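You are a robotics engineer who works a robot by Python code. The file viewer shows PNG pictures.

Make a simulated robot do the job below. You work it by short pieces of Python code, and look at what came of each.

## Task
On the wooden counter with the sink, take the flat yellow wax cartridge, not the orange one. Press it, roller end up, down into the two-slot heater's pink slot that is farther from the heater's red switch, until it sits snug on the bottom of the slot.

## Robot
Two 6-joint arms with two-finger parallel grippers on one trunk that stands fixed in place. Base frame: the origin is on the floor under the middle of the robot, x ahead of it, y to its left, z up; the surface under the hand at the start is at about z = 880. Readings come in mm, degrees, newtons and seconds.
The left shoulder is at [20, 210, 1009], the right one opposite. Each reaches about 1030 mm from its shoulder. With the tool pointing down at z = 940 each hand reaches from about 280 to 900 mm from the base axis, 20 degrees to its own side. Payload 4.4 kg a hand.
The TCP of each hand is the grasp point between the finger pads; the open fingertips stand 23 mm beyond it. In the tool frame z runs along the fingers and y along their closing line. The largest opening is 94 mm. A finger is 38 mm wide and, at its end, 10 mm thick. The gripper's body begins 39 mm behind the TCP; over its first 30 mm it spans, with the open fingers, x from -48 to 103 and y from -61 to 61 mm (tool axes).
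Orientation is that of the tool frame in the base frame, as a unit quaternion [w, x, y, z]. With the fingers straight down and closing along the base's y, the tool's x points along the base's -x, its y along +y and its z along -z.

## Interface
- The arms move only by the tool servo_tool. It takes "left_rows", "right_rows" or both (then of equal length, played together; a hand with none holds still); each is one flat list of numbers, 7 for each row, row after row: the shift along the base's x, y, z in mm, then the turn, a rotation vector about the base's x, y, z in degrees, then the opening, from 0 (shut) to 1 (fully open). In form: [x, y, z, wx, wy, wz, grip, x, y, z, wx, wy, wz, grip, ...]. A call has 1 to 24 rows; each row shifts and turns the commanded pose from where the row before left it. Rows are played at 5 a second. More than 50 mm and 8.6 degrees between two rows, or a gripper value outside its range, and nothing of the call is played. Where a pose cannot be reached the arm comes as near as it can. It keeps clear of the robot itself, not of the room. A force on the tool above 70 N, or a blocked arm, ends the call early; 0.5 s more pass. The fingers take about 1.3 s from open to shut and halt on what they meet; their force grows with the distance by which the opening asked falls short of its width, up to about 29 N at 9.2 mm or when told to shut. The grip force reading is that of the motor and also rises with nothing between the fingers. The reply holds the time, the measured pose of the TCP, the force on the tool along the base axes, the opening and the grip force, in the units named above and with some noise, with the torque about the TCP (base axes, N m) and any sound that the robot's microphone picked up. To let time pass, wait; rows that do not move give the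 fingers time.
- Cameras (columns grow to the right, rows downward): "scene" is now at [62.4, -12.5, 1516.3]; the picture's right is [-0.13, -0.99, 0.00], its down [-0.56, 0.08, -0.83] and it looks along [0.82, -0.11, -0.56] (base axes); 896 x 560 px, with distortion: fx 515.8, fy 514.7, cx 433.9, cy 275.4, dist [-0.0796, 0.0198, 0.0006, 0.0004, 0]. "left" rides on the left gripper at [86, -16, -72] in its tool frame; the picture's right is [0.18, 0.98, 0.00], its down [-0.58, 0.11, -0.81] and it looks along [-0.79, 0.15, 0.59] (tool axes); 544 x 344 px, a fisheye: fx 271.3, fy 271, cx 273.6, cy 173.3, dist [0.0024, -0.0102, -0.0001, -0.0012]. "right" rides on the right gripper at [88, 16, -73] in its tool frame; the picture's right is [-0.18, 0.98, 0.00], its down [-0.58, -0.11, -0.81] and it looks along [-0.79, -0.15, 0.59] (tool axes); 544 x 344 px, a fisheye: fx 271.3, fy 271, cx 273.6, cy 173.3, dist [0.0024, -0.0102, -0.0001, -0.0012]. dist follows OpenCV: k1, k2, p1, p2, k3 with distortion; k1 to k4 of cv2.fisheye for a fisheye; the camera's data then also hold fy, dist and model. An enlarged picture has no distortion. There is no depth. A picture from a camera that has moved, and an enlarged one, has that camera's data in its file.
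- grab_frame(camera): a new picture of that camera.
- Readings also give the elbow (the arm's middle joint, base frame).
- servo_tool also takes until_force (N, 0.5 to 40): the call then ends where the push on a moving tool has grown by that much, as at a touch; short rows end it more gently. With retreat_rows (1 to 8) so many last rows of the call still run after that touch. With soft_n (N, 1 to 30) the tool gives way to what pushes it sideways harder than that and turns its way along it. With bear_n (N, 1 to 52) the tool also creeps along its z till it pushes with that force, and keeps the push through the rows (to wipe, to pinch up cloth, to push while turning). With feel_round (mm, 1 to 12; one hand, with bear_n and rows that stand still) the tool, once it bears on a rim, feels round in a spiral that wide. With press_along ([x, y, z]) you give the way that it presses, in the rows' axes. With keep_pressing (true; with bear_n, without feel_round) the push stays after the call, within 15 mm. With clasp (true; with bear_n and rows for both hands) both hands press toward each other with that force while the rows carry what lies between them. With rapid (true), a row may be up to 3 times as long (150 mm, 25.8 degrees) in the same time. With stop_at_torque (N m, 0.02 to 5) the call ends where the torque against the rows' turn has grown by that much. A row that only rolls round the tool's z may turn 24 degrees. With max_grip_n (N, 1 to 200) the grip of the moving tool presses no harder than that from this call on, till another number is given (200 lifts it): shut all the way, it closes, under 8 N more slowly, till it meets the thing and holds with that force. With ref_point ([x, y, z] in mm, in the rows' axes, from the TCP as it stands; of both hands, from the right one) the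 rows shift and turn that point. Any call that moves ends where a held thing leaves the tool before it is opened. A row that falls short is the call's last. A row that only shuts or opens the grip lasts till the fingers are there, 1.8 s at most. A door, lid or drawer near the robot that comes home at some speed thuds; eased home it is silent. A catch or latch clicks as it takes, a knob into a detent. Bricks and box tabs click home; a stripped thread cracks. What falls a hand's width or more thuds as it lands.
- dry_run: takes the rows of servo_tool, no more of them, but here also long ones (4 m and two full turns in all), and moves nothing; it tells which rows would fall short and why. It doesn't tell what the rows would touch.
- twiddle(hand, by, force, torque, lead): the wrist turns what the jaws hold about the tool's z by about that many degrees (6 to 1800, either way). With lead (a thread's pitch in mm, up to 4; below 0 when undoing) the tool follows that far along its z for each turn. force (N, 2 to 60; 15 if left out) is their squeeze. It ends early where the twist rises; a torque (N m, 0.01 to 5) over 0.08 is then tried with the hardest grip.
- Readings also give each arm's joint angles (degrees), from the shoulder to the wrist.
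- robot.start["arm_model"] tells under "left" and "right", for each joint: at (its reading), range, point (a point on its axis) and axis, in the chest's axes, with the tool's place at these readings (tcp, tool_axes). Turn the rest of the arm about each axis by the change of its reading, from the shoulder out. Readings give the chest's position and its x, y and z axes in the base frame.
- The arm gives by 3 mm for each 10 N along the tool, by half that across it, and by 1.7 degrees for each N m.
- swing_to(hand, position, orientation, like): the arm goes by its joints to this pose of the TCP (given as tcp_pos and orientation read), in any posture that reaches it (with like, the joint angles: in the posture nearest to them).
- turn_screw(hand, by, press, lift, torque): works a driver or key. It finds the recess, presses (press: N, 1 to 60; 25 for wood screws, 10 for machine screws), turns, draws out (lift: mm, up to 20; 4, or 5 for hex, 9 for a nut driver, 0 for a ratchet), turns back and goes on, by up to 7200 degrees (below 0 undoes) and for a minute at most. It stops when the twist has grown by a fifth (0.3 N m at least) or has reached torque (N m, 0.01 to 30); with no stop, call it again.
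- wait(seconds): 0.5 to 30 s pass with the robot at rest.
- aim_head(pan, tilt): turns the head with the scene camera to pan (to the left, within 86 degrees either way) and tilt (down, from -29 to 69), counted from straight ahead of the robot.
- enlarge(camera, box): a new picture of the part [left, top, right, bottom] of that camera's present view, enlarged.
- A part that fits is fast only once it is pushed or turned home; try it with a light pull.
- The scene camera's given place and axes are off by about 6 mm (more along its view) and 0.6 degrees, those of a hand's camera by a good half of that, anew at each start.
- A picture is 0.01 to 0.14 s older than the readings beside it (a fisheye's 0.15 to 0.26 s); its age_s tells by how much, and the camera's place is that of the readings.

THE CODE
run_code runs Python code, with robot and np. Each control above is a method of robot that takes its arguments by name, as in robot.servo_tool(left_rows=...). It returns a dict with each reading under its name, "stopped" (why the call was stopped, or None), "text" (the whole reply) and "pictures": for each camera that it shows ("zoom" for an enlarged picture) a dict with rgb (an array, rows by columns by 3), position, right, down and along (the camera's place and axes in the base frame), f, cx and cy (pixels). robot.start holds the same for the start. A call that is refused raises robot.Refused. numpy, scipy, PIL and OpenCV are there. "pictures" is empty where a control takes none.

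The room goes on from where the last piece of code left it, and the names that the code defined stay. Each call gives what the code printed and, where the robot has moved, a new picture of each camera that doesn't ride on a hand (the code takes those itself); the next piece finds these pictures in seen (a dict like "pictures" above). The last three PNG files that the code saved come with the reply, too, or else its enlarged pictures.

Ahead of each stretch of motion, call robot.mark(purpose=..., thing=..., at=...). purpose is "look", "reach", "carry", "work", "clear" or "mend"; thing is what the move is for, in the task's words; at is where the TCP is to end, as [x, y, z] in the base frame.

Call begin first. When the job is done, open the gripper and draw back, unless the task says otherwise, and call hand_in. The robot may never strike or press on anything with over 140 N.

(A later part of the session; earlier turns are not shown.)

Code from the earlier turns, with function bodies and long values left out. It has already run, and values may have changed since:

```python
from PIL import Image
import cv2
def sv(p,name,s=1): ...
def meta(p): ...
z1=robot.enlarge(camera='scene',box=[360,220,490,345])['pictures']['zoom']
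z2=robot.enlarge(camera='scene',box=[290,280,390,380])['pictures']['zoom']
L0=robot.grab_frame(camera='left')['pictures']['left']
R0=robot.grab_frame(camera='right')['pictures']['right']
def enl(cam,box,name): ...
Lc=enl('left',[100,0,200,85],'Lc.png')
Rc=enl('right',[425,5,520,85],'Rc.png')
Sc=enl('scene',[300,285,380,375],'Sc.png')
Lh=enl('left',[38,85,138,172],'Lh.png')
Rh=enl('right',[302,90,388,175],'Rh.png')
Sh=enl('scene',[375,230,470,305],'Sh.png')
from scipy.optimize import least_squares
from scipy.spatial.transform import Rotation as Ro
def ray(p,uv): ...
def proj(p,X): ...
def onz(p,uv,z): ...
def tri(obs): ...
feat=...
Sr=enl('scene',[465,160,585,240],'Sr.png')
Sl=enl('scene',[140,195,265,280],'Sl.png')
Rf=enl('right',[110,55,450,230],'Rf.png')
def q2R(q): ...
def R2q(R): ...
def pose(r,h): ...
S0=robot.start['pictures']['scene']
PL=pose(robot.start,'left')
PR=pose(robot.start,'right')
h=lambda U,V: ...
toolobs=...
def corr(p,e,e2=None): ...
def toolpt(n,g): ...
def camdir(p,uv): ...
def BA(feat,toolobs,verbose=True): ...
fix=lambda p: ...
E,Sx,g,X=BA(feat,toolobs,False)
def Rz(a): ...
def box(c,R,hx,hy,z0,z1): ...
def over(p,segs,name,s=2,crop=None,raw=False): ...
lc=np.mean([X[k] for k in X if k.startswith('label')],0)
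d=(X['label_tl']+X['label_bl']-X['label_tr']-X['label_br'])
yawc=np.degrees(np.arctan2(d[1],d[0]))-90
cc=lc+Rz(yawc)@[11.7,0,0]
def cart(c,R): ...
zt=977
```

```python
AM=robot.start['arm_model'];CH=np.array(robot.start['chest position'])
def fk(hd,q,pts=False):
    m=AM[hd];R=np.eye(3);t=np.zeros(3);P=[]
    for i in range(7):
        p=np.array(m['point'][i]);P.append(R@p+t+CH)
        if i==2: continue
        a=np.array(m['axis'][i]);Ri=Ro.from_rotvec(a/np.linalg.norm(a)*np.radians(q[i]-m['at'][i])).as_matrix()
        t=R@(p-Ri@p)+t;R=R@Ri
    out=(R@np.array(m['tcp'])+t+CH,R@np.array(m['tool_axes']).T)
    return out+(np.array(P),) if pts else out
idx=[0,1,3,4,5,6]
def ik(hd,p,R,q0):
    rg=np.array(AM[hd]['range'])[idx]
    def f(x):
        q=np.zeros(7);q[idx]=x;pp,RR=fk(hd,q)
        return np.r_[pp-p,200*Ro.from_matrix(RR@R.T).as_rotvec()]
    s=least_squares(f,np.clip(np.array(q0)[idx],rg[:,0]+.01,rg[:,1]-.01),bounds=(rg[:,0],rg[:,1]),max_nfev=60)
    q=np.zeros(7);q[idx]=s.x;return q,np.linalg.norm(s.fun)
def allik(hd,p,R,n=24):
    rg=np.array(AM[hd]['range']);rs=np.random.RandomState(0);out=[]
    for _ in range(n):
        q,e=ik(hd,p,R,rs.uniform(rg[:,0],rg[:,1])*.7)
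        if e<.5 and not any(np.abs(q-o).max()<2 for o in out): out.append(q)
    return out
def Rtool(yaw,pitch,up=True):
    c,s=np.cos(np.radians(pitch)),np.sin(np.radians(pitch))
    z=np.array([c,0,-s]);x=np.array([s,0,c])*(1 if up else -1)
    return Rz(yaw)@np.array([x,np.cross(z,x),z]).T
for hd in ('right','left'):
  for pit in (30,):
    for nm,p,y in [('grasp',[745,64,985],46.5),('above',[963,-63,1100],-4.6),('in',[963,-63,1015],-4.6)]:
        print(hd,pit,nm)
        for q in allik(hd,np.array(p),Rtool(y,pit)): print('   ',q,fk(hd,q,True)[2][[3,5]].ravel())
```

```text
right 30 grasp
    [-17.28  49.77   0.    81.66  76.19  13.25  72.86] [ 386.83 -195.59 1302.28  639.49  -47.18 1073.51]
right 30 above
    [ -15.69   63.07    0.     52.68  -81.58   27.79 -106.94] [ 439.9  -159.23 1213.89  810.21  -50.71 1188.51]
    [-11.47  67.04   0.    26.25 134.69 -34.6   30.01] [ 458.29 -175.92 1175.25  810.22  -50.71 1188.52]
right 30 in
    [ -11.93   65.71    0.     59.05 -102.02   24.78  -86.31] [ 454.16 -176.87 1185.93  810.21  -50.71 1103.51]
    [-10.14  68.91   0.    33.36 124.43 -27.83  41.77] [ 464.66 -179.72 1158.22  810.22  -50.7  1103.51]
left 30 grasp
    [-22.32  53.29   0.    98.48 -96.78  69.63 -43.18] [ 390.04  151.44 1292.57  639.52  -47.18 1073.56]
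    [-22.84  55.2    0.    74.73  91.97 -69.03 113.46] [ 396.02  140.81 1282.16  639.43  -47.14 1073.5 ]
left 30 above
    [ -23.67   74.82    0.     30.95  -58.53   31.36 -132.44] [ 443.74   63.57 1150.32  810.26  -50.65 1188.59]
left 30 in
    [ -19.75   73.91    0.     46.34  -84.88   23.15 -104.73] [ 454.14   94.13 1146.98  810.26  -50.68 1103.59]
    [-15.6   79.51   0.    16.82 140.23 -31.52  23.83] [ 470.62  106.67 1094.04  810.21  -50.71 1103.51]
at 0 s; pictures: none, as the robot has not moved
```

```python
def jac(hd,q):
    p0,R0_=fk(hd,q);J=[]
    for i in idx:
        qq=np.array(q,float);qq[i]+=.01;p,R=fk(hd,qq)
        J.append(np.r_[(p-p0)/300,Ro.from_matrix(R@R0_.T).as_rotvec()]/np.radians(.01))
    return np.array(J).T
for pit in (20,25,30,35,40):
    print('pitch',pit)
    for nm,p,y in [('grasp',[745,64,985],46.5),('lift',[745,64,1100],46.5),('mid',[830,0,1120],20),('pre',[880,-55,1110],-4.6),('above',[963,-63,1100],-4.6),('in',[963,-63,1015],-4.6)]:
        for q in allik('right',np.array(p),Rtool(y,pit),16):
            J=jac('right',q);print('   ',nm,q.round(0),round(np.linalg.det(J),2),np.linalg.svd(J)[1][-1].round(3))
Sw=enl('scene',[420,20,620,230],'Sw.png')
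```

```text
pitch 20
    grasp [-12.  51.   0.  85. 111.  24.  35.] 1.59 0.164
    lift [-19.  43.   0.  81.  83.  17.  70.] 1.31 0.133
    lift [ -23.   41.    0.  100.  -40.  -21. -167.] -1.63 0.198
    mid [-17.  46.   0.  70.  88.  -5.  74.] -0.37 0.036
    pre [ -13.   50.    0.   82. -131.   32.  -57.] 2.37 0.267
    pre [-17.  52.   0.  60.  86. -28.  83.] -1.91 0.192
    above [ -12.   61.    0.   59. -117.   25.  -74.] 1.55 0.177
    above [-13.  64.   0.  34. 113. -25.  52.] -1.3 0.161
    in [  -9.   66.    0.   62. -132.   27.  -59.] 1.77 0.216
    in [-12.  68.   0.  39.  96. -22.  70.] -1.27 0.143
pitch 25
    grasp [-14.  50.   0.  83.  97.  18.  50.] 1.28 0.129
    lift [-22.  42.   0.  80.  60.  14.  93.] 1.23 0.132
    lift [ -23.   41.    0.   99.  -47.  -15. -161.] -1.27 0.148
    mid [-13.  46.   0.  71. 135.  -5.  24.] -0.56 0.063
    pre [ -15.   50.    0.   81. -120.   30.  -67.] 2.19 0.233
    pre [-16.  52.   0.  58. 100. -28.  69.] -1.97 0.204
    above [ -14.   62.    0.   57. -100.   26.  -90.] 1.38 0.15
    above [-12.  65.   0.  31. 125. -29.  39.] -1.33 0.178
    in [ -10.   65.    0.   61. -119.   25.  -71.] 1.59 0.181
    in [-11.  68.   0.  36. 112. -24.  54.] -1.35 0.162
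pitch 30
    grasp [-17.  50.   0.  82.  76.  13.  73.] 1.12 0.113
    lift [-24.  42.   0.  81.  38.  13. 116.] 1.18 0.141
    lift [ -22.   41.    0.   99.  -60.  -11. -148.] -0.94 0.102
    mid [-13.  46.   0.  71. 150.  -9.   9.] -0.85 0.106
    mid [ -14.   45.    0.   86. -136.    8.  -64.] 0.76 0.086
    pre [ -16.   50.    0.   79. -106.   29.  -79.] 2.03 0.206
    pre [-15.  52.   0.  55. 113. -30.  56.] -2.1 0.228
    above [ -16.   63.    0.   53.  -82.   28. -107.] 1.21 0.133
    above [-11.  67.   0.  26. 135. -35.  30.] -1.26 0.174
    in [ -12.   66.    0.   59. -102.   25.  -86.] 1.41 0.152
    in [-10.  69.   0.  33. 124. -28.  42.] -1.4 0.183
pitch 35
    grasp [-20.  50.   0.  82.  50.  11. 100.] 1.04 0.116
    grasp [ -21.   48.    0.   99.  -41.  -12. -169.] -1.05 0.126
    lift [-26.  42.   0.  82.  19.  14. 135.] 1.18 0.156
    lift [ -20.   41.    0.   98.  -89.   -9. -121.] -0.6 0.061
    mid [-13.  46.   0.  69. 156. -16.   4.] -1.26 0.165
    mid [ -18.   45.    0.   87.  -96.   10. -100.] 0.74 0.073
    pre [-17.  50.   0.  76. -91.  29. -93.] 1.91 0.19
    pre [-15.  53.   0.  53. 123. -33.  46.] -2.24 0.259
    above [ -17.   65.    0.   45.  -64.   33. -124.] 1.07 0.123
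    above [-11.  70.   0.  18. 142. -43.  22.] -0.9 0.116
    in [ -14.   67.    0.   55.  -83.   27. -104.] 1.24 0.134
    in [-10.  70.   0.  29. 134. -33.  32.] -1.38 0.189
pitch 40
    grasp [-23.  50.   0.  84.  25.  10. 127.] 0.93 0.12
    grasp [ -21.   48.    0.   99.  -53.   -7. -157.] -0.71 0.078
    lift [-26.  43.   0.  82.   7.  18. 148.] 1.33 0.183
    lift [ -16.   42.    0.   91. -141.  -13.  -73.] -0.72 0.084
    mid [-13.  47.   0.  66. 158. -23.   2.] -1.68 0.232
    mid [ -22.   46.    0.   82.  -60.   16. -134.] 0.92 0.095
    pre [ -19.   51.    0.   72.  -75.   32. -107.] 1.88 0.19
    pre [-14.  54.   0.  50. 132. -38.  38.] -2.36 0.289
    above [ -18.   70.    0.   32.  -49.   42. -140.] 0.7 0.082
    in [ -15.   69.    0.   48.  -65.   31. -121.] 1.13 0.128
    in [ -9.  73.   0.  23. 142. -40.  24.] -1.17 0.153
Sw.png {'position': array([  62.4,  -12.5, 1516.3]), 'right': array([-0.13, -0.99,  0.  ]), 'down': array([-0.56,  0.08, -0.83]), 'along': array([ 0.82, -0.11, -0.56]), 'f': 1331.4, 'cx': 219.0, 'cy': 680.5, 'age_s': 0.043} (563, 896, 3)
at 0 s; pictures: Sw.png
```

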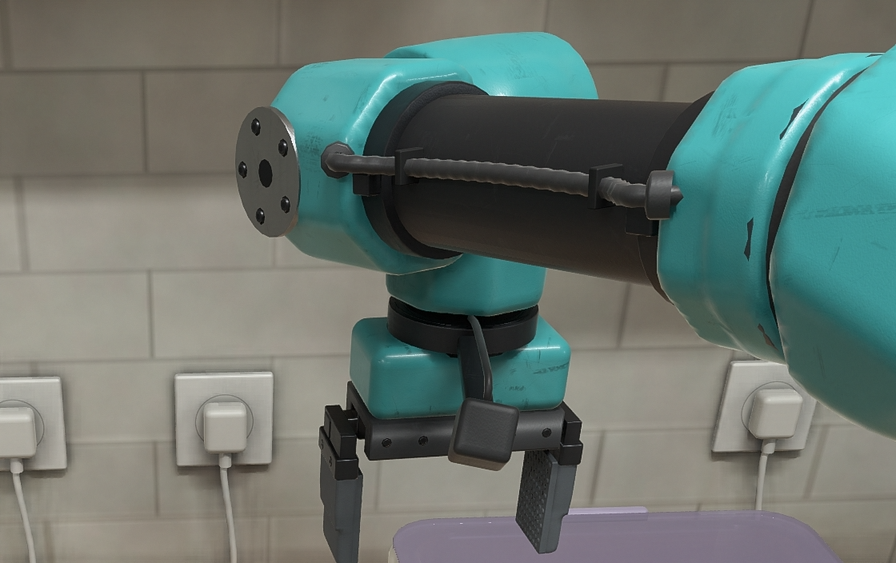

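```python
PIT=25
Rg=Rtool(46.5,PIT);pg=np.array([745.3,64.0,987.]);ppre=pg-65*Rg[:,2]
q0=np.array(robot.start['right_joint angles'])
qpre,e=ik('right',ppre,Rg,[-14,50,0,83,97,18,50]);print(qpre,e,ppre)
for s in np.linspace(0,1,11):
    q=q0+(qpre-q0)*s;p,R,P=fk('right',q,True);print(round(s,1),p,R[:,2],P[5],round(np.linalg.det(jac('right',q)),2))
def rows_from(poses,p0,R0_,grips):
    rows=[]
    for (p,R),gp in zip(poses,grips):
        rows+=list(p-p0)+list(np.degrees(Ro.from_matrix(R@R0_.T).as_rotvec()))+[gp];p0,R0_=p,R
    return [float(v) for v in rows]
def ease(n,a=3):
    w=np.minimum(1,np.minimum(np.arange(1,n+1),np.arange(n,0,-1))/a);return np.cumsum(w)/w.sum()
rv=Ro.from_matrix(Rg@PR[1].T).as_rotvec();print(np.degrees(np.linalg.norm(rv)))
ss=ease(22)
poses=[(PR[0]+(ppre-PR[0])*s,Ro.from_rotvec(rv*s).as_matrix()@PR[1]) for s in ss]
q=q0
for p,R in poses:
    q,e=ik('right',p,R,q);print(q.round(0),round(e,2),fk('right',q,True)[2][5],round(np.linalg.det(jac('right',q)),2))
rows=rows_from(poses,*PR,1-.2*ss)
print(robot.dry_run(right_rows=rows)['text'])
```

```text
[-12.11  42.51   0.    92.18  99.64  19.62  46.02] 3.681975245156567e-13 [ 704.75   21.27 1014.47]
0.0 [ 658.49 -204.63 1203.7 ] [-0. -0. -1.] [ 658.81 -204.43 1380.7 ] 3.56
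0.1 [ 658.3  -162.38 1168.33] [-0.02  0.21 -0.98] [ 662.14 -199.65 1341.32] 3.63
0.2 [ 657.32 -121.01 1141.11] [-0.03  0.41 -0.91] [ 661.96 -192.95 1302.77] 3.65
0.3 [ 657.35  -82.61 1121.02] [-0.01  0.58 -0.82] [ 658.56 -184.42 1265.8 ] 3.61
0.4 [ 659.67  -48.91 1106.33] [ 0.04  0.71 -0.7 ] [ 652.4  -174.23 1231.12] 3.5
0.5 [ 664.85  -21.23 1094.81] [ 0.12  0.8  -0.59] [ 644.06 -162.61 1199.25] 3.33
0.6 [ 672.69   -0.29 1084.12] [ 0.22  0.85 -0.49] [ 634.22 -149.86 1170.59] 3.07
0.7 [ 682.24   13.75 1072.07] [ 0.33  0.85 -0.41] [ 623.61 -136.33 1145.35] 2.73
0.8 [ 692.     21.31 1056.97] [ 0.45  0.81 -0.38] [ 612.98 -122.4  1123.53] 2.31
0.9 [ 700.13   23.37 1037.83] [ 0.55  0.75 -0.38] [ 603.02 -108.51 1104.96] 1.83
1.0 [ 704.75   21.27 1014.47] [ 0.62  0.66 -0.42] [ 594.33  -95.09 1089.29] 1.31
141.1331499259521
[-18.  31.   0.  74. -18.  82.  23.] 0.0 [ 660.67 -204.46 1377.89] 3.57
[-17.  32.   0.  73. -15.  82.  26.] 0.0 [ 664.95 -204.73 1371.19] 3.58
[-17.  33.   0.  73. -11.  81.  31.] 0.0 [ 670.36 -205.38 1360.42] 3.6
[-16.  33.   0.  72.  -7.  80.  36.] 0.0 [ 674.51 -206.17 1348.81] 3.62
[-16.  34.   0.  72.  -3.  78.  41.] 0.0 [ 677.36 -206.92 1336.38] 3.64
[-16.  34.   0.  73.   0.  76.  45.] 0.0 [ 678.92 -207.44 1323.18] 3.66
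[-15.  35.   0.  73.   4.  73.  50.] 0.0 [ 679.19 -207.55 1309.27] 3.67
[-15.  35.   0.  74.   8.  70.  54.] 0.0 [ 678.2  -207.09 1294.72] 3.66
[-14.  35.   0.  75.  12.  67.  58.] 0.0 [ 676.   -205.89 1279.6 ] 3.63
[-14.  35.   0.  77.  16.  63.  61.] 0.0 [ 672.67 -203.8  1264.  ] 3.58
[-14.  36.   0.  79.  19.  59.  64.] 0.0 [ 668.28 -200.67 1248.01] 3.49
[-14.  36.   0.  80.  23.  54.  67.] 0.0 [ 662.93 -196.39 1231.72] 3.37
[-14.  36.   0.  82.  28.  50.  69.] 0.0 [ 656.75 -190.85 1215.25] 3.22
[-13.  36.   0.  84.  32.  45.  71.] 0.0 [ 649.87 -183.95 1198.7 ] 3.03
[-13.  37.   0.  85.  38.  40.  72.] 0.0 [ 642.41 -175.64 1182.17] 2.81
[-14.  37.   0.  87.  44.  36.  73.] 0.0 [ 634.54 -165.87 1165.78] 2.57
[-14.  38.   0.  88.  51.  31.  72.] 0.0 [ 626.39 -154.62 1149.62] 2.32
[-14.  39.   0.  89.  59.  27.  70.] 0.0 [ 618.14 -141.88 1133.8 ] 2.06
[-13.  40.   0.  90.  69.  24.  65.] 0.0 [ 609.94 -127.68 1118.41] 1.79
[-13.  41.   0.  91.  83.  21.  58.] 0.0 [ 601.95 -112.06 1103.55] 1.53
[-12.  42.   0.  92.  94.  20.  50.] 0.0 [ 596.82 -100.89 1093.97] 1.38
[-12.  43.   0.  92. 100.  20.  46.] 0.0 [ 594.33  -95.09 1089.29] 1.31
every row is in reach
at 0 s; pictures: scene
```

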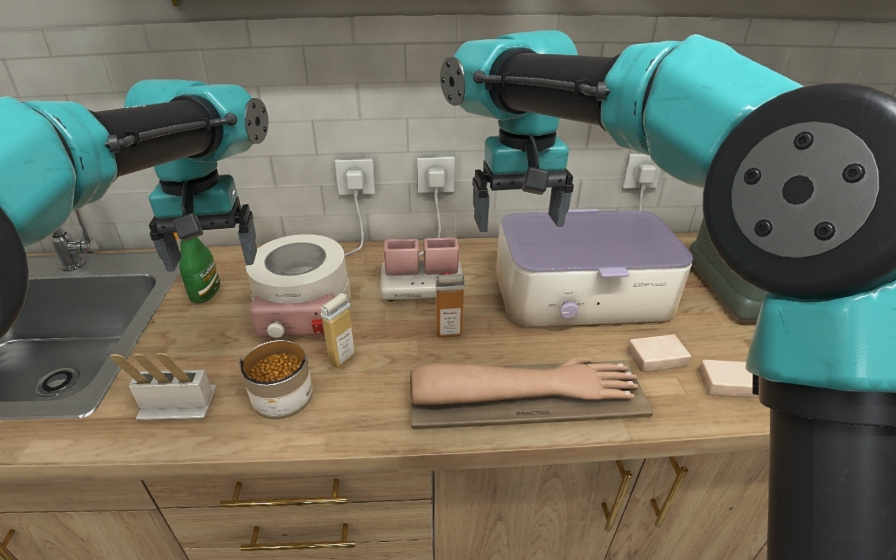

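```python
robot.mark(purpose='reach',thing='flat yellow wax cartridge',at=[float(v) for v in pg])
r=robot.servo_tool(right_rows=rows);print(r['text'])
cmd=(ppre.copy(),Rg.copy())
r1=robot.grab_frame(camera='right');R1=r1['pictures']['right'];R1.update(cam='R',shot='R1');sv(R1,'R1.png',2);print(meta(R1))
over(R1,cart([745.3,64,880],Rz(46.5)),'a.png')
```

```text
t: 4.8
left_tcp_pos: [687.1, 214.3, 1162.5]
left_orientation: [0.0, 0.001, 1.0, -0.001]
left_ft_force: [-1.0, 0.9, 0.4]
left_torque: [-0.01, 0.01, -0.02]
left_grip_width: 93.9
left_finger_force: 0.1
left_joint angles: [-14.9, 34.7, 0.0, 72.6, -19.6, 78.7, 19.8]
left_elbow: [310.0, 258.9, 1372.6]
right_tcp_pos: [703.0, 22.5, 1013.5]
right_orientation: [-0.212, 0.774, 0.333, 0.495]
right_ft_force: [0.2, 1.1, -0.6]
right_torque: [0.02, -0.01, -0.01]
right_grip_width: 75.8
right_finger_force: 0.2
right_joint angles: [-12.0, 42.5, 0.0, 92.4, 100.7, 19.9, 44.8]
right_elbow: [361.0, -252.6, 1331.7]
right joints allow a turn about the tool's z of: [130.0, -220.0]
chest position: [0.6, -0.2, 1008.9]
chest axes: [[1.0, 0.0, 0.0], [0.0, 1.0, 0.0], [0.0, 0.0, 1.0]]
head pan, tilt: [-7.7, 34.3]
{'position': array([ 694.2,  -11.2, 1125.4]), 'right': array([ 0.66, -0.73, -0.17]), 'down': array([-0.75, -0.63, -0.19]), 'along': array([ 0.03,  0.25, -0.97]), 'f': 271.3, 'cx': 273.6, 'cy': 173.3, 'fy': 271.0, 'dist': array([ 0.  , -0.01, -0.  , -0.  ]), 'model': 'fisheye', 'age_s': 0.175, 'cam': 'R', 'shot': 'R1'}
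at 5 s; pictures: scene, R1.png, a.png
```

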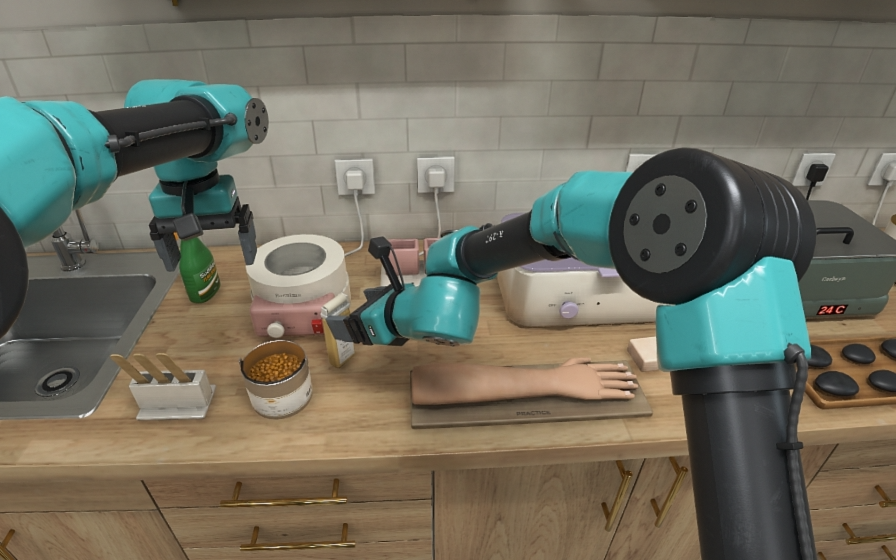

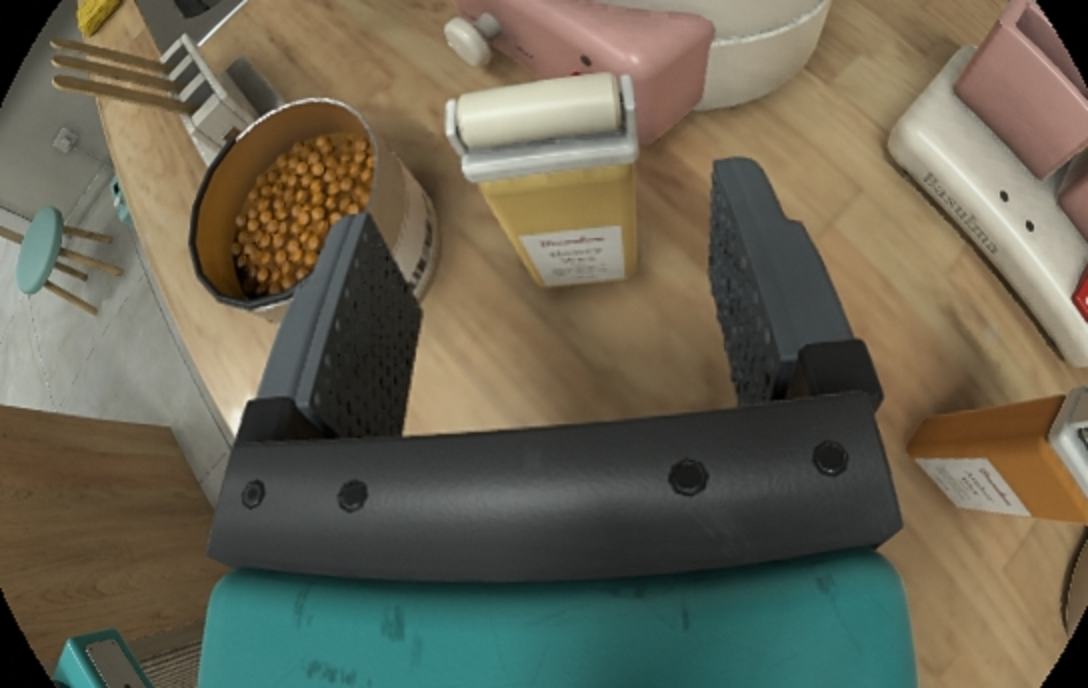

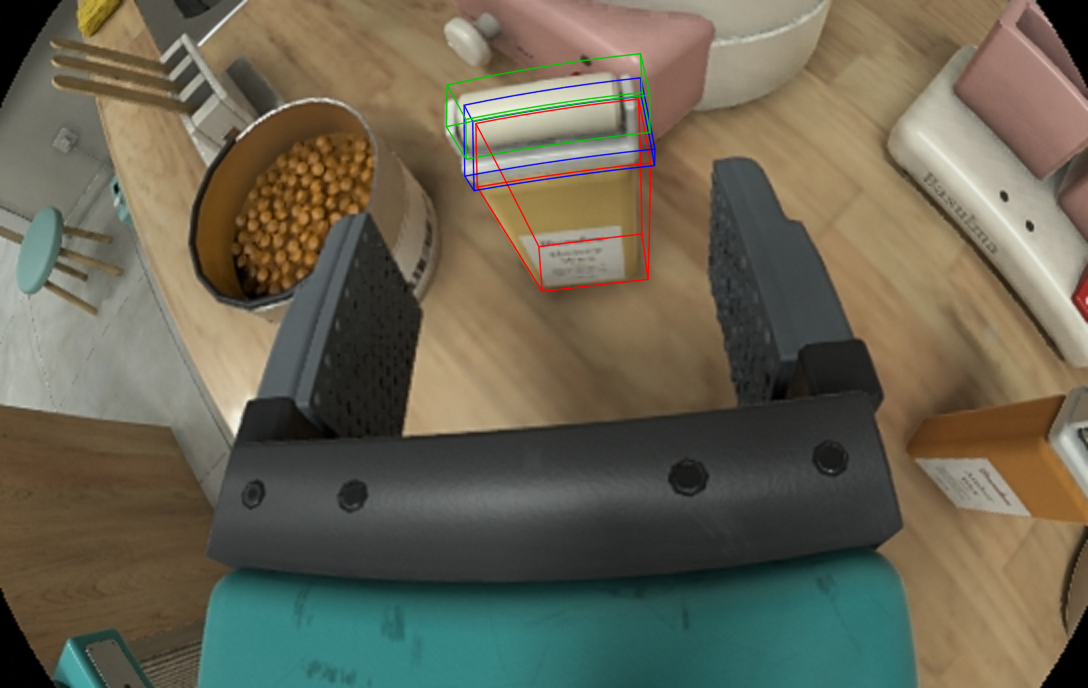

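```python
r1=robot.grab_frame(camera='right');print(r1['text']);print(r1.keys())
def enl(cam,box,name,shot=None):
    rr=robot.enlarge(camera=cam,box=box);p=rr['pictures']['zoom'];sv(p,name);p.update(cam=cam[0].upper(),shot=shot or cam[0].upper()+'0');print(name,p['position'],p['f'],p['cx'],p['cy']);return p
R1c=enl('right',[210,25,340,155],'R1c.png','R1')
R1h=enl('right',[440,40,540,170],'R1h.png','R1')
L1=enl('left',[60,0,220,100],'L1.png')
sv(R1c,'R1c.png',2)
```

```text
taken
dict_keys(['stopped', 'text', 'taken', 'pictures'])
R1c.png [ 694.2  -11.2 1125.4] 977.7 265.7 609.9
R1h.png [ 694.2  -11.2 1125.4] 484.0 -341.1 496.8
L1.png [ 600.2  196.5 1235.2] 507.4 648.0 606.3
at 5 s; pictures: R1h.png, L1.png, R1c.png
```

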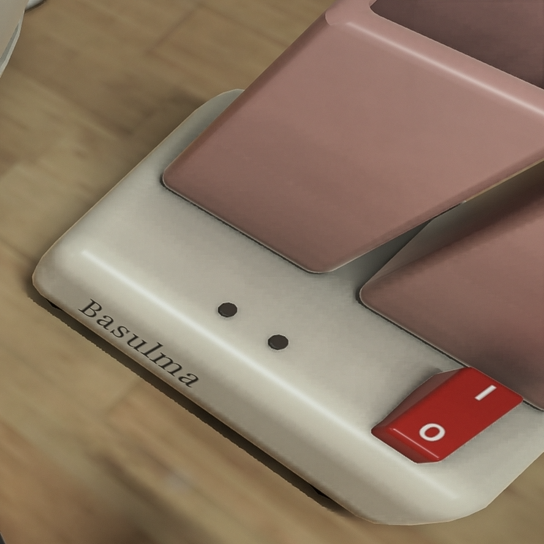

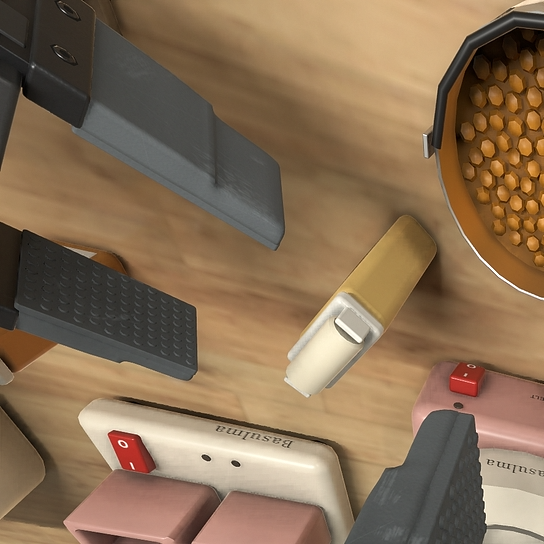

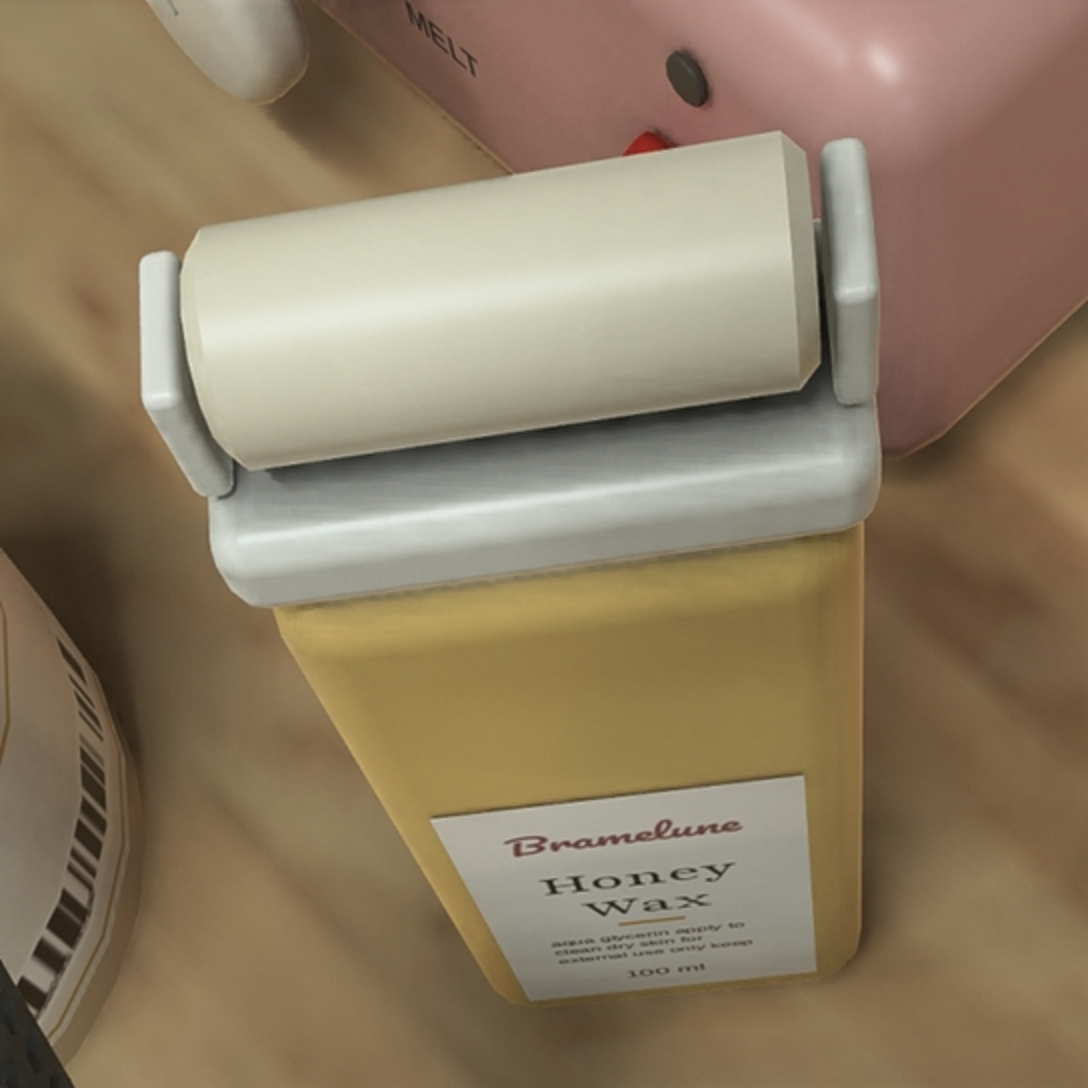

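```python
PR1=pose(r,'right');print(r['right_orientation'],np.degrees(Ro.from_matrix(PR1[1]@Rg.T).as_rotvec()))
# tool pose implied by camera data
def camA(p): return np.array([p['right'],p['down'],p['along']]).T
print(PR[1].T@(R0['position']-PR[0]),PR1[1].T@(R1['position']-PR1[0]))
feat['led1'].append((R1h,(227.5,310)));feat['led2'].append((R1h,(278,342)));feat['swI'].append((R1h,(485.5,392.5)))
feat['potLED'].append((R1c,h(686,79)))
feat['label_tl'].append((R1c,h(430,817)));feat['label_tr'].append((R1c,h(804,775)));feat['label_bl'].append((R1c,h(528,1001)));feat['label_br'].append((R1c,h(817,972)))
feat['earL']=[(R1c,h(160,400)),(Sc,(365,157)),(Lc,(257,329))]
feat['earR']=[(R1c,h(856,293)),(Sc,(494,67)),(Lc,(171,431)),(Rc,(172,430))]
E,Sx,g,X=BA(feat,toolobs)
lc=np.mean([X[k] for k in X if k.startswith('label')],0);d=(X['label_tl']+X['label_bl']-X['label_tr']-X['label_br'])
yawc=np.degrees(np.arctan2(d[1],d[0]))-90;print(lc,yawc,lc+Rz(yawc)@[12.2,0,0])
ze=(X['earL'][2]+X['earR'][2])/2
P=np.array([onz(fix(R1c),h(*uv),ze) for uv in [(160,400),(160,257),(845,145),(856,293)]]);print(P,P.mean(0),np.degrees(np.arctan2(*(P[0]+P[1]-P[2]-P[3])[[1,0]]))-90)
```

```text
[-0.212, 0.774, 0.333, 0.495] [ 0.06 -0.17  0.  ]
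[ 89.75  17.9  -73.78] [ 88.72  16.98 -74.67]
{'S': array([-5.73, -1.99, -0.21, -0.32,  0.06,  0.3 ]), 'L': array([-1.73,  2.57, -9.17,  0.18, -0.19, -0.2 ]), 'R': array([-1.29,  0.15,  2.94, -0.1 ,  0.13, -0.41])} {'L0': array([-0.05,  0.07, -0.06,  0.02, -0.02, -0.02]), 'R0': array([-0.3 , -0.02,  0.41,  0.03, -0.1 ,  0.06]), 'R1': array([ 0.25,  0.02, -0.36, -0.04,  0.14, -0.11]), 'S0': array([-0., -0., -0., -0.,  0.,  0.])} [ 26.8   39.51  21.7  -48.04  18.7   23.19  47.96]
led1 [900.24 -77.79 920.77] [-0.14 -0.11  0.08 -0.11 -0.01  0.15  0.02  0.25]
led2 [898.27 -97.58 921.04] [-0.03  0.09 -0.02 -0.03  0.04  0.3  -0.09  0.15]
swI [ 908.1  -148.2   930.94] [-0.03 -0.42  0.07 -0.11 -0.    0.36 -0.52  0.47]
Rslot_front_right_notch [ 924.92 -170.91  978.04] [-0.21 -0.09 -0.03 -0.52 -0.13  0.37]
Rslot_front_left_notch [ 928.78 -108.35  979.29] [-0.44  0.13 -0.17  0.24 -0.29 -0.13]
Lslot_front_right_notch [931.53 -91.79 977.94] [ 0.41 -0.05  0.14  0.15  0.24 -0.17]
Lslot_front_left_notch [938.19 -29.24 977.28] [ 0.   -0.01  0.   -0.01]
potO [795.53 106.18 904.93] [-0.18  0.21 -0.21  0.19]
potLED [800.83 105.34 943.85] [-0.16  0.15 -0.16  0.01  0.07 -0.09]
label_tl [722.15  67.38 950.18] [ 0.04 -0.28 -0.17 -0.79 -0.1  -0.43]
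label_tr [747.98  42.7  949.13] [ 0.11 -0.16 -0.17 -0.32 -0.17 -0.3 ]
label_bl [722.15  67.82 889.36] [ 0.2  -0.2  -0.14 -0.66 -0.18 -0.62]
label_br [748.07  42.99 889.2 ] [ 0.38  0.21  0.34 -0.02  0.13 -0.27]
earL [ 722.87   76.12 1009.52] [-0.12  0.13  0.03  0.15  0.02  0.32]
earR [ 756.31   44.05 1010.37] [0.14 0.9  0.7  0.44 0.38 0.12 1.38 4.55]
[ 0.04  0.15 -0.1   0.2  -0.24  0.12  0.31  0.3  -0.05 -0.05  0.13  0.47
 -0.04 -0.17 -0.19 -0.31 -0.08 -0.31  0.02  0.03 -0.61  0.07 -0.33 -0.42
  0.13  0.28  0.26  0.13 -0.04 -0.14  0.18 -0.23  0.08  0.32  0.19 -0.34
  0.41 -1.04 -0.17 -0.27 -0.02  0.07  0.32 -0.05  0.01 -0.19 -0.44 -0.7
 -0.02  0.08  0.61  0.05]
[735.09  55.22 919.47] 46.263393154655176 [743.52  64.04 919.47]
[[ 722.58   75.77 1009.95]
 [ 730.34   83.43 1009.95]
 [ 763.53   50.99 1009.95]
 [ 755.79   43.41 1009.95]] [ 743.06   63.4  1009.95] 45.69560706874961
at 5 s; pictures: none, as the robot has not moved
```

```python
def show(r):
    print({k:r[k] for k in r if k.startswith('right_') or k in('stopped','t')})
    for l in r['text'].split('\n'):
        if not l.startswith(('left_','right_','chest','head','t:')): print(l)
def line(p1,R1_,n,g0,g1,a=2):
    ss=ease(n,a);rv=Ro.from_matrix(R1_@cmd[1].T).as_rotvec()
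    return rows_from([(cmd[0]+(p1-cmd[0])*s,Ro.from_rotvec(rv*s).as_matrix()@cmd[1]) for s in ss],*cmd,g0+(g1-g0)*ss)
pg=np.array([745.0,62.8,987.5]);Rg=Rtool(46.1,PIT)
rows=line(pg,Rg,6,.8,.68)+[0,0,0,0,0,0,.68]+[0,0,0,0,0,0,0]
robot.mark(purpose='reach',thing='flat yellow wax cartridge',at=[743.4,63.8,987.])
r=robot.servo_tool(right_rows=rows);show(r);cmd=(pg.copy(),Rg.copy());rG=r
R2=robot.grab_frame(camera='right')['pictures']['right'];R2.update(cam='R',shot='R2');sv(R2,'R2.png',2)
R2c=enl('right',[205,90,355,220],'R2c.png','R2')
L2=enl('left',[80,0,200,100],'L2.png')
```

```text
{'stopped': None, 't': 7.5, 'right_tcp_pos': [744.0, 63.3, 986.6], 'right_orientation': [-0.21, 0.775, 0.329, 0.497], 'right_ft_force': [-0.1, 0.2, -0.2], 'right_mean force': [0.1, 0.0, 0.02], 'right_torque': [0.0, 0.01, 0.02], 'right_grip_width': 49.7, 'right_finger_force': 29.4, 'right_joint angles': [-14.2, 49.9, 0.0, 83.3, 98.9, 17.8, 48.6], 'right_elbow': [392.8, -214.0, 1294.4]}
right joints allow a turn about the tool's z of: [120.0, -220.0]
R2c.png [ 734.7   31.  1097.9] 927.0 247.4 340.3
L2.png [ 600.2  196.6 1235.2] 688.0 740.2 701.5
at 8 s; pictures: scene, R2.png, R2c.png, L2.png
```

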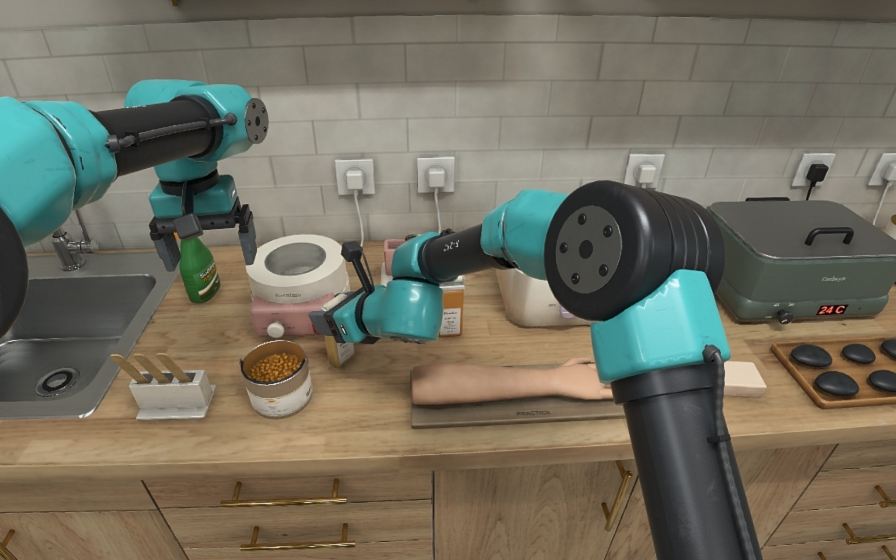

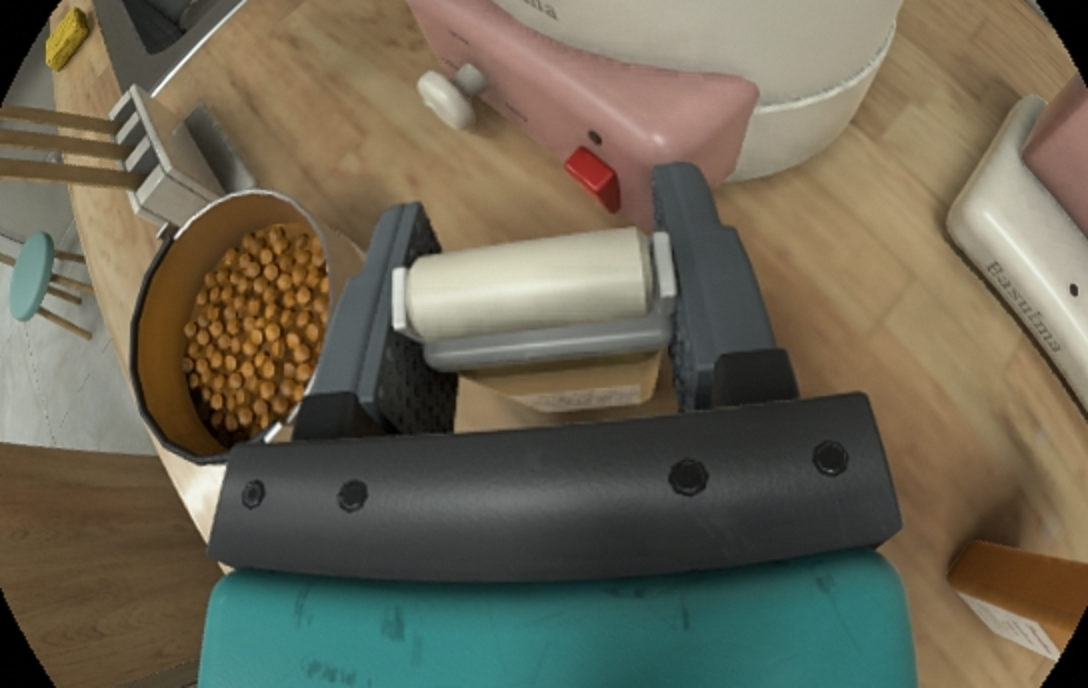

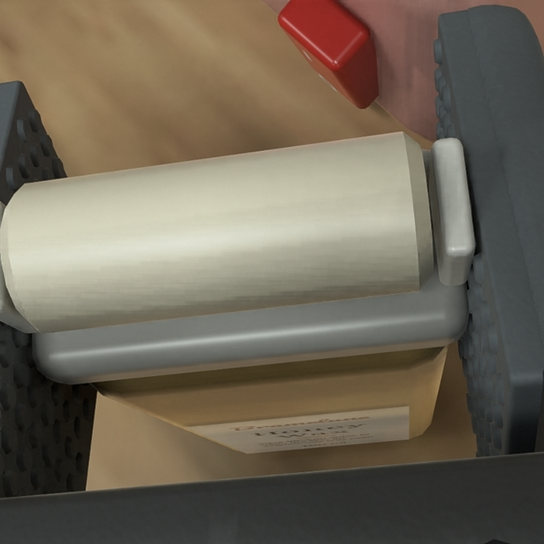

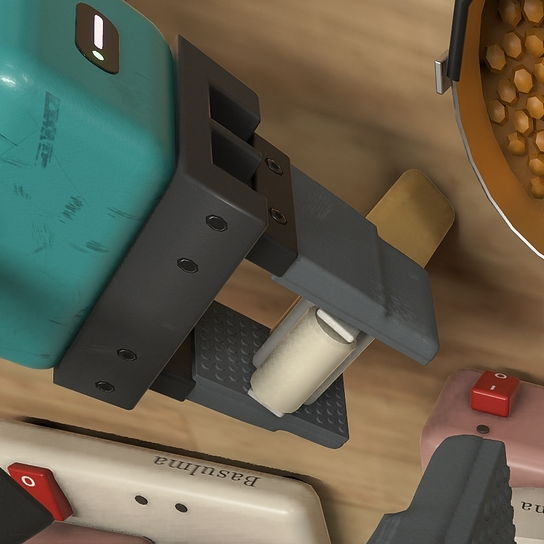

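```python
PG=pose(rG,'right');cb_tool=PG[1].T@(np.array([743.5,63.8,880])-PG[0]);print(cb_tool)
qg=np.array(rG['right_joint angles']);print(fk('right',qg)[0])
Rs=Rtool(-5,PIT);pw=np.array([868,-53,1108.])
qw,e=ik('right',pw,Rs,[-16,52,0,58,100,-28,69]);print(qw,e)
pl=pg+[4,-5,55];ql,e=ik('right',pl,Rg,qg);print(ql,e)
for s in np.linspace(0,1,11):
    q=ql+(qw-ql)*s;p,R,P=fk('right',q,True);print(round(s,1),p,'bottom',p+R@cb_tool,'wrist',P[5],'d_orange',[round(np.linalg.norm(p+R@v-[792,-115,1012])) for v in ([-30,60,-45],[-30,60,-90],[0,0,-177])])
```

```text
[-96.85  -0.87  44.54]
[744.41  63.84 987.47]
[-17.07  50.52   0.    60.63  96.83 -28.56  73.07] 4.289835616792181e-13
[-17.42  45.93   0.    81.17  79.29  15.27  71.18] 5.681279088762576e-12
0.0 [ 749.    57.8 1042.5] bottom [747.99  58.   935.9 ] wrist [ 637.77  -57.78 1117.32] d_orange [102, 100, 195]
0.1 [ 767.99   49.24 1049.31] bottom [768.35  48.98 942.71] wrist [ 645.72  -55.31 1123.12] d_orange [92, 94, 193]
0.2 [ 785.52   39.74 1056.27] bottom [786.94  39.05 949.68] wrist [ 653.49  -52.96 1129.11] d_orange [85, 90, 192]
0.3 [ 801.52   29.44 1063.3 ] bottom [803.66  28.38 956.72] wrist [ 661.08  -50.73 1135.26] d_orange [79, 87, 191]
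0.4 [ 815.93   18.46 1070.3 ] bottom [818.49  17.15 963.74] wrist [ 668.47  -48.64 1141.59] d_orange [76, 87, 191]
0.5 [ 828.71    6.97 1077.2 ] bottom [831.39   5.54 970.64] wrist [ 675.65  -46.69 1148.08] d_orange [75, 88, 192]
0.6 [ 839.84   -4.89 1083.93] bottom [842.36  -6.27 977.36] wrist [ 682.62  -44.87 1154.73] d_orange [76, 91, 193]
0.7 [ 849.32  -16.96 1090.42] bottom [851.42 -18.11 983.84] wrist [ 689.37  -43.19 1161.53] d_orange [78, 95, 195]
0.8 [ 857.15  -29.1  1096.61] bottom [858.6  -29.8  990.02] wrist [ 695.89  -41.65 1168.48] d_orange [81, 99, 198]
0.9 [ 863.37  -41.16 1102.49] bottom [863.95 -41.18 995.88] wrist [ 702.17  -40.26 1175.58] d_orange [85, 104, 201]
1.0 [ 868.  -53. 1108.] bottom [ 867.52  -52.08 1001.4 ] wrist [ 708.2   -39.01 1182.82] d_orange [90, 110, 205]
at 8 s; pictures: none, as the robot has not moved
```

```python
robot.mark(purpose='carry',thing='flat yellow wax cartridge to the pink slot farther from the red switch',at=[960.,-63.,1092.])
r=robot.servo_tool(right_rows=line(pl,Rg,4,0,0));show(r);cmd=(pl.copy(),Rg.copy())
if r['stopped'] is None and r['right_grip_width']>45:
    r=robot.swing_to(hand='right',position=[float(v) for v in pw],orientation=[float(v) for v in R2q(Rs)],like=[float(v) for v in qw]);show(r);cmd=(pw.copy(),Rs.copy());rW=r
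    R3=robot.grab_frame(camera='right')['pictures']['right'];R3.update(cam='R',shot='R3');sv(R3,'R3.png',2)
    L3=robot.grab_frame(camera='left')['pictures']['left'];L3.update(cam='L',shot='L0');sv(L3,'L3.png',2)
```

```text
{'stopped': None, 't': 8.7, 'right_tcp_pos': [746.9, 57.9, 1041.6], 'right_orientation': [-0.21, 0.775, 0.329, 0.497], 'right_ft_force': [-0.6, 0.1, -1.8], 'right_torque': [0.02, 0.04, 0.03], 'right_grip_width': 49.7, 'right_finger_force': 29.5, 'right_joint angles': [-17.2, 45.9, 0.0, 81.3, 80.6, 15.4, 69.7], 'right_elbow': [369.0, -209.8, 1324.3]}
right joints allow a turn about the tool's z of: [100.0, -240.0]
{'stopped': None, 't': 10.6, 'right_tcp_pos': [867.8, -52.8, 1108.3], 'right_orientation': [0.022, 0.843, -0.037, 0.536], 'right_ft_force': [-0.3, -0.6, -1.0], 'right_torque': [-0.03, -0.01, 0.0], 'right_grip_width': 49.7, 'right_finger_force': 29.3, 'right_joint angles': [-17.0, 50.5, 0.0, 60.5, 97.1, -28.3, 72.8], 'right_elbow': [387.7, -197.3, 1297.2]}
at 11 s; pictures: scene, R3.png, L3.png
```

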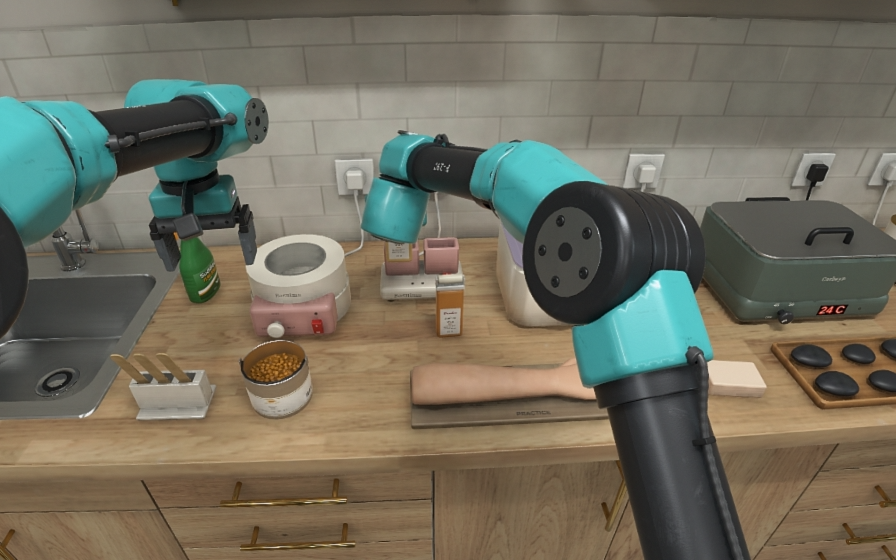

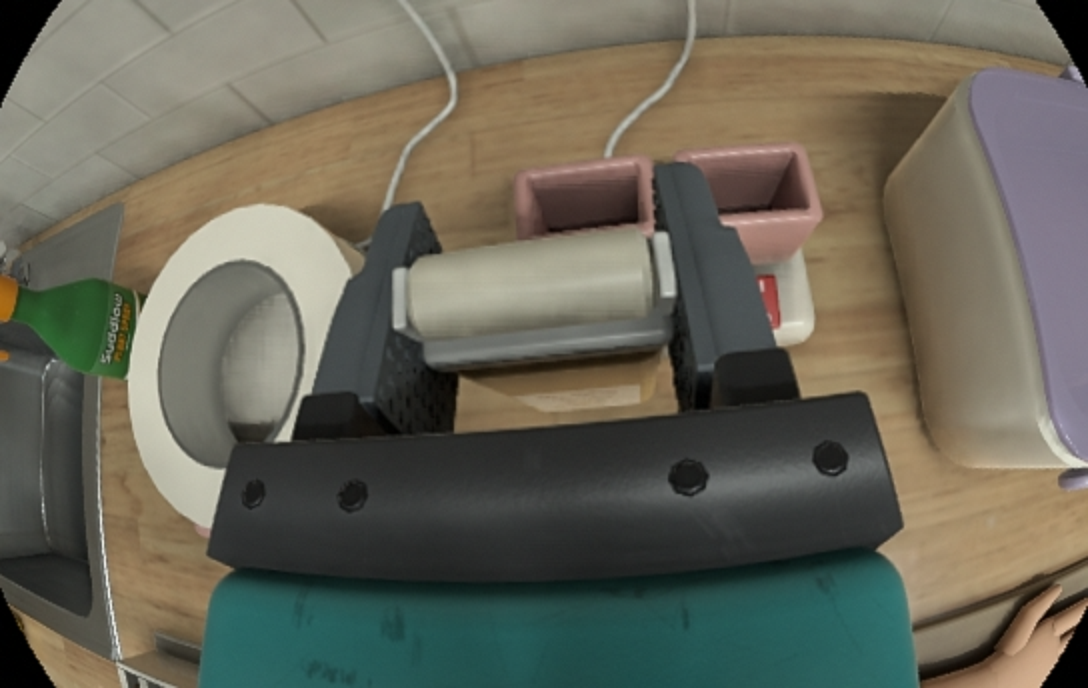

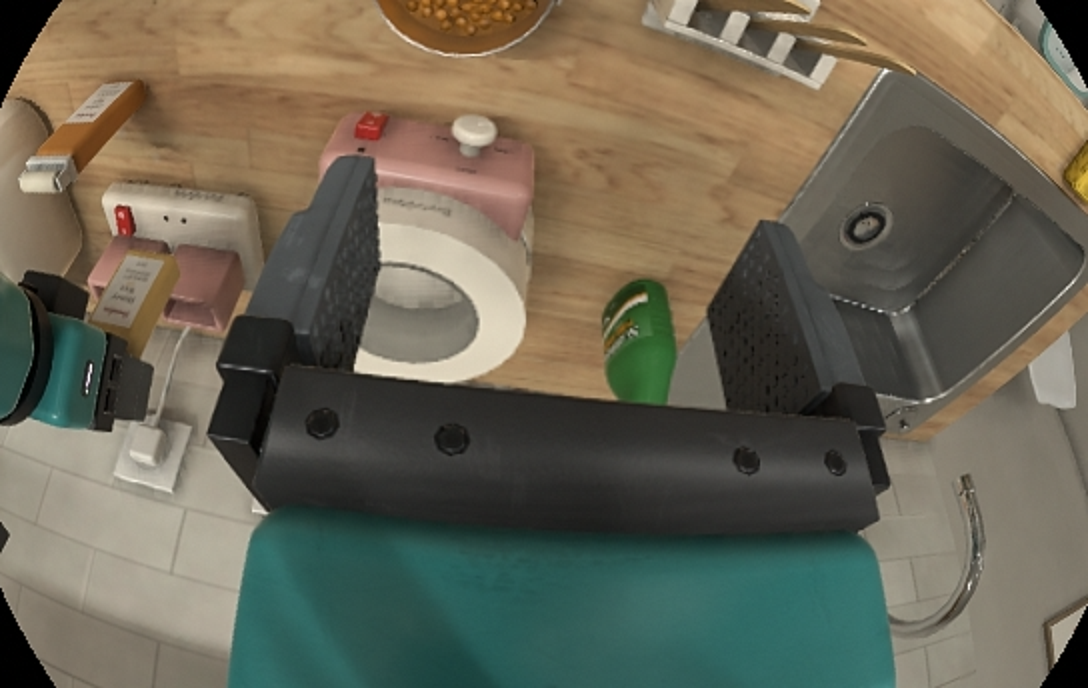

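```python
R3s=enl('right',[250,55,335,140],'R3s.png','R3');sv(R3s,'R3s.png',2)
R3t=enl('right',[330,55,415,140],'R3t.png','R3');sv(R3t,'R3t.png',2)
L3c=enl('left',[35,110,125,185],'L3c.png');sv(L3c,'L3c.png',2)
```

```text
R3s.png [ 838.   -66.7 1218.7] 1547.1 153.4 735.1
R3t.png [ 838.   -66.7 1218.7] 1331.3 -282.5 701.0
L3c.png [ 600.2  196.6 1235.2] 841.8 1057.7 387.1
at 11 s; pictures: R3s.png, R3t.png, L3c.png
```

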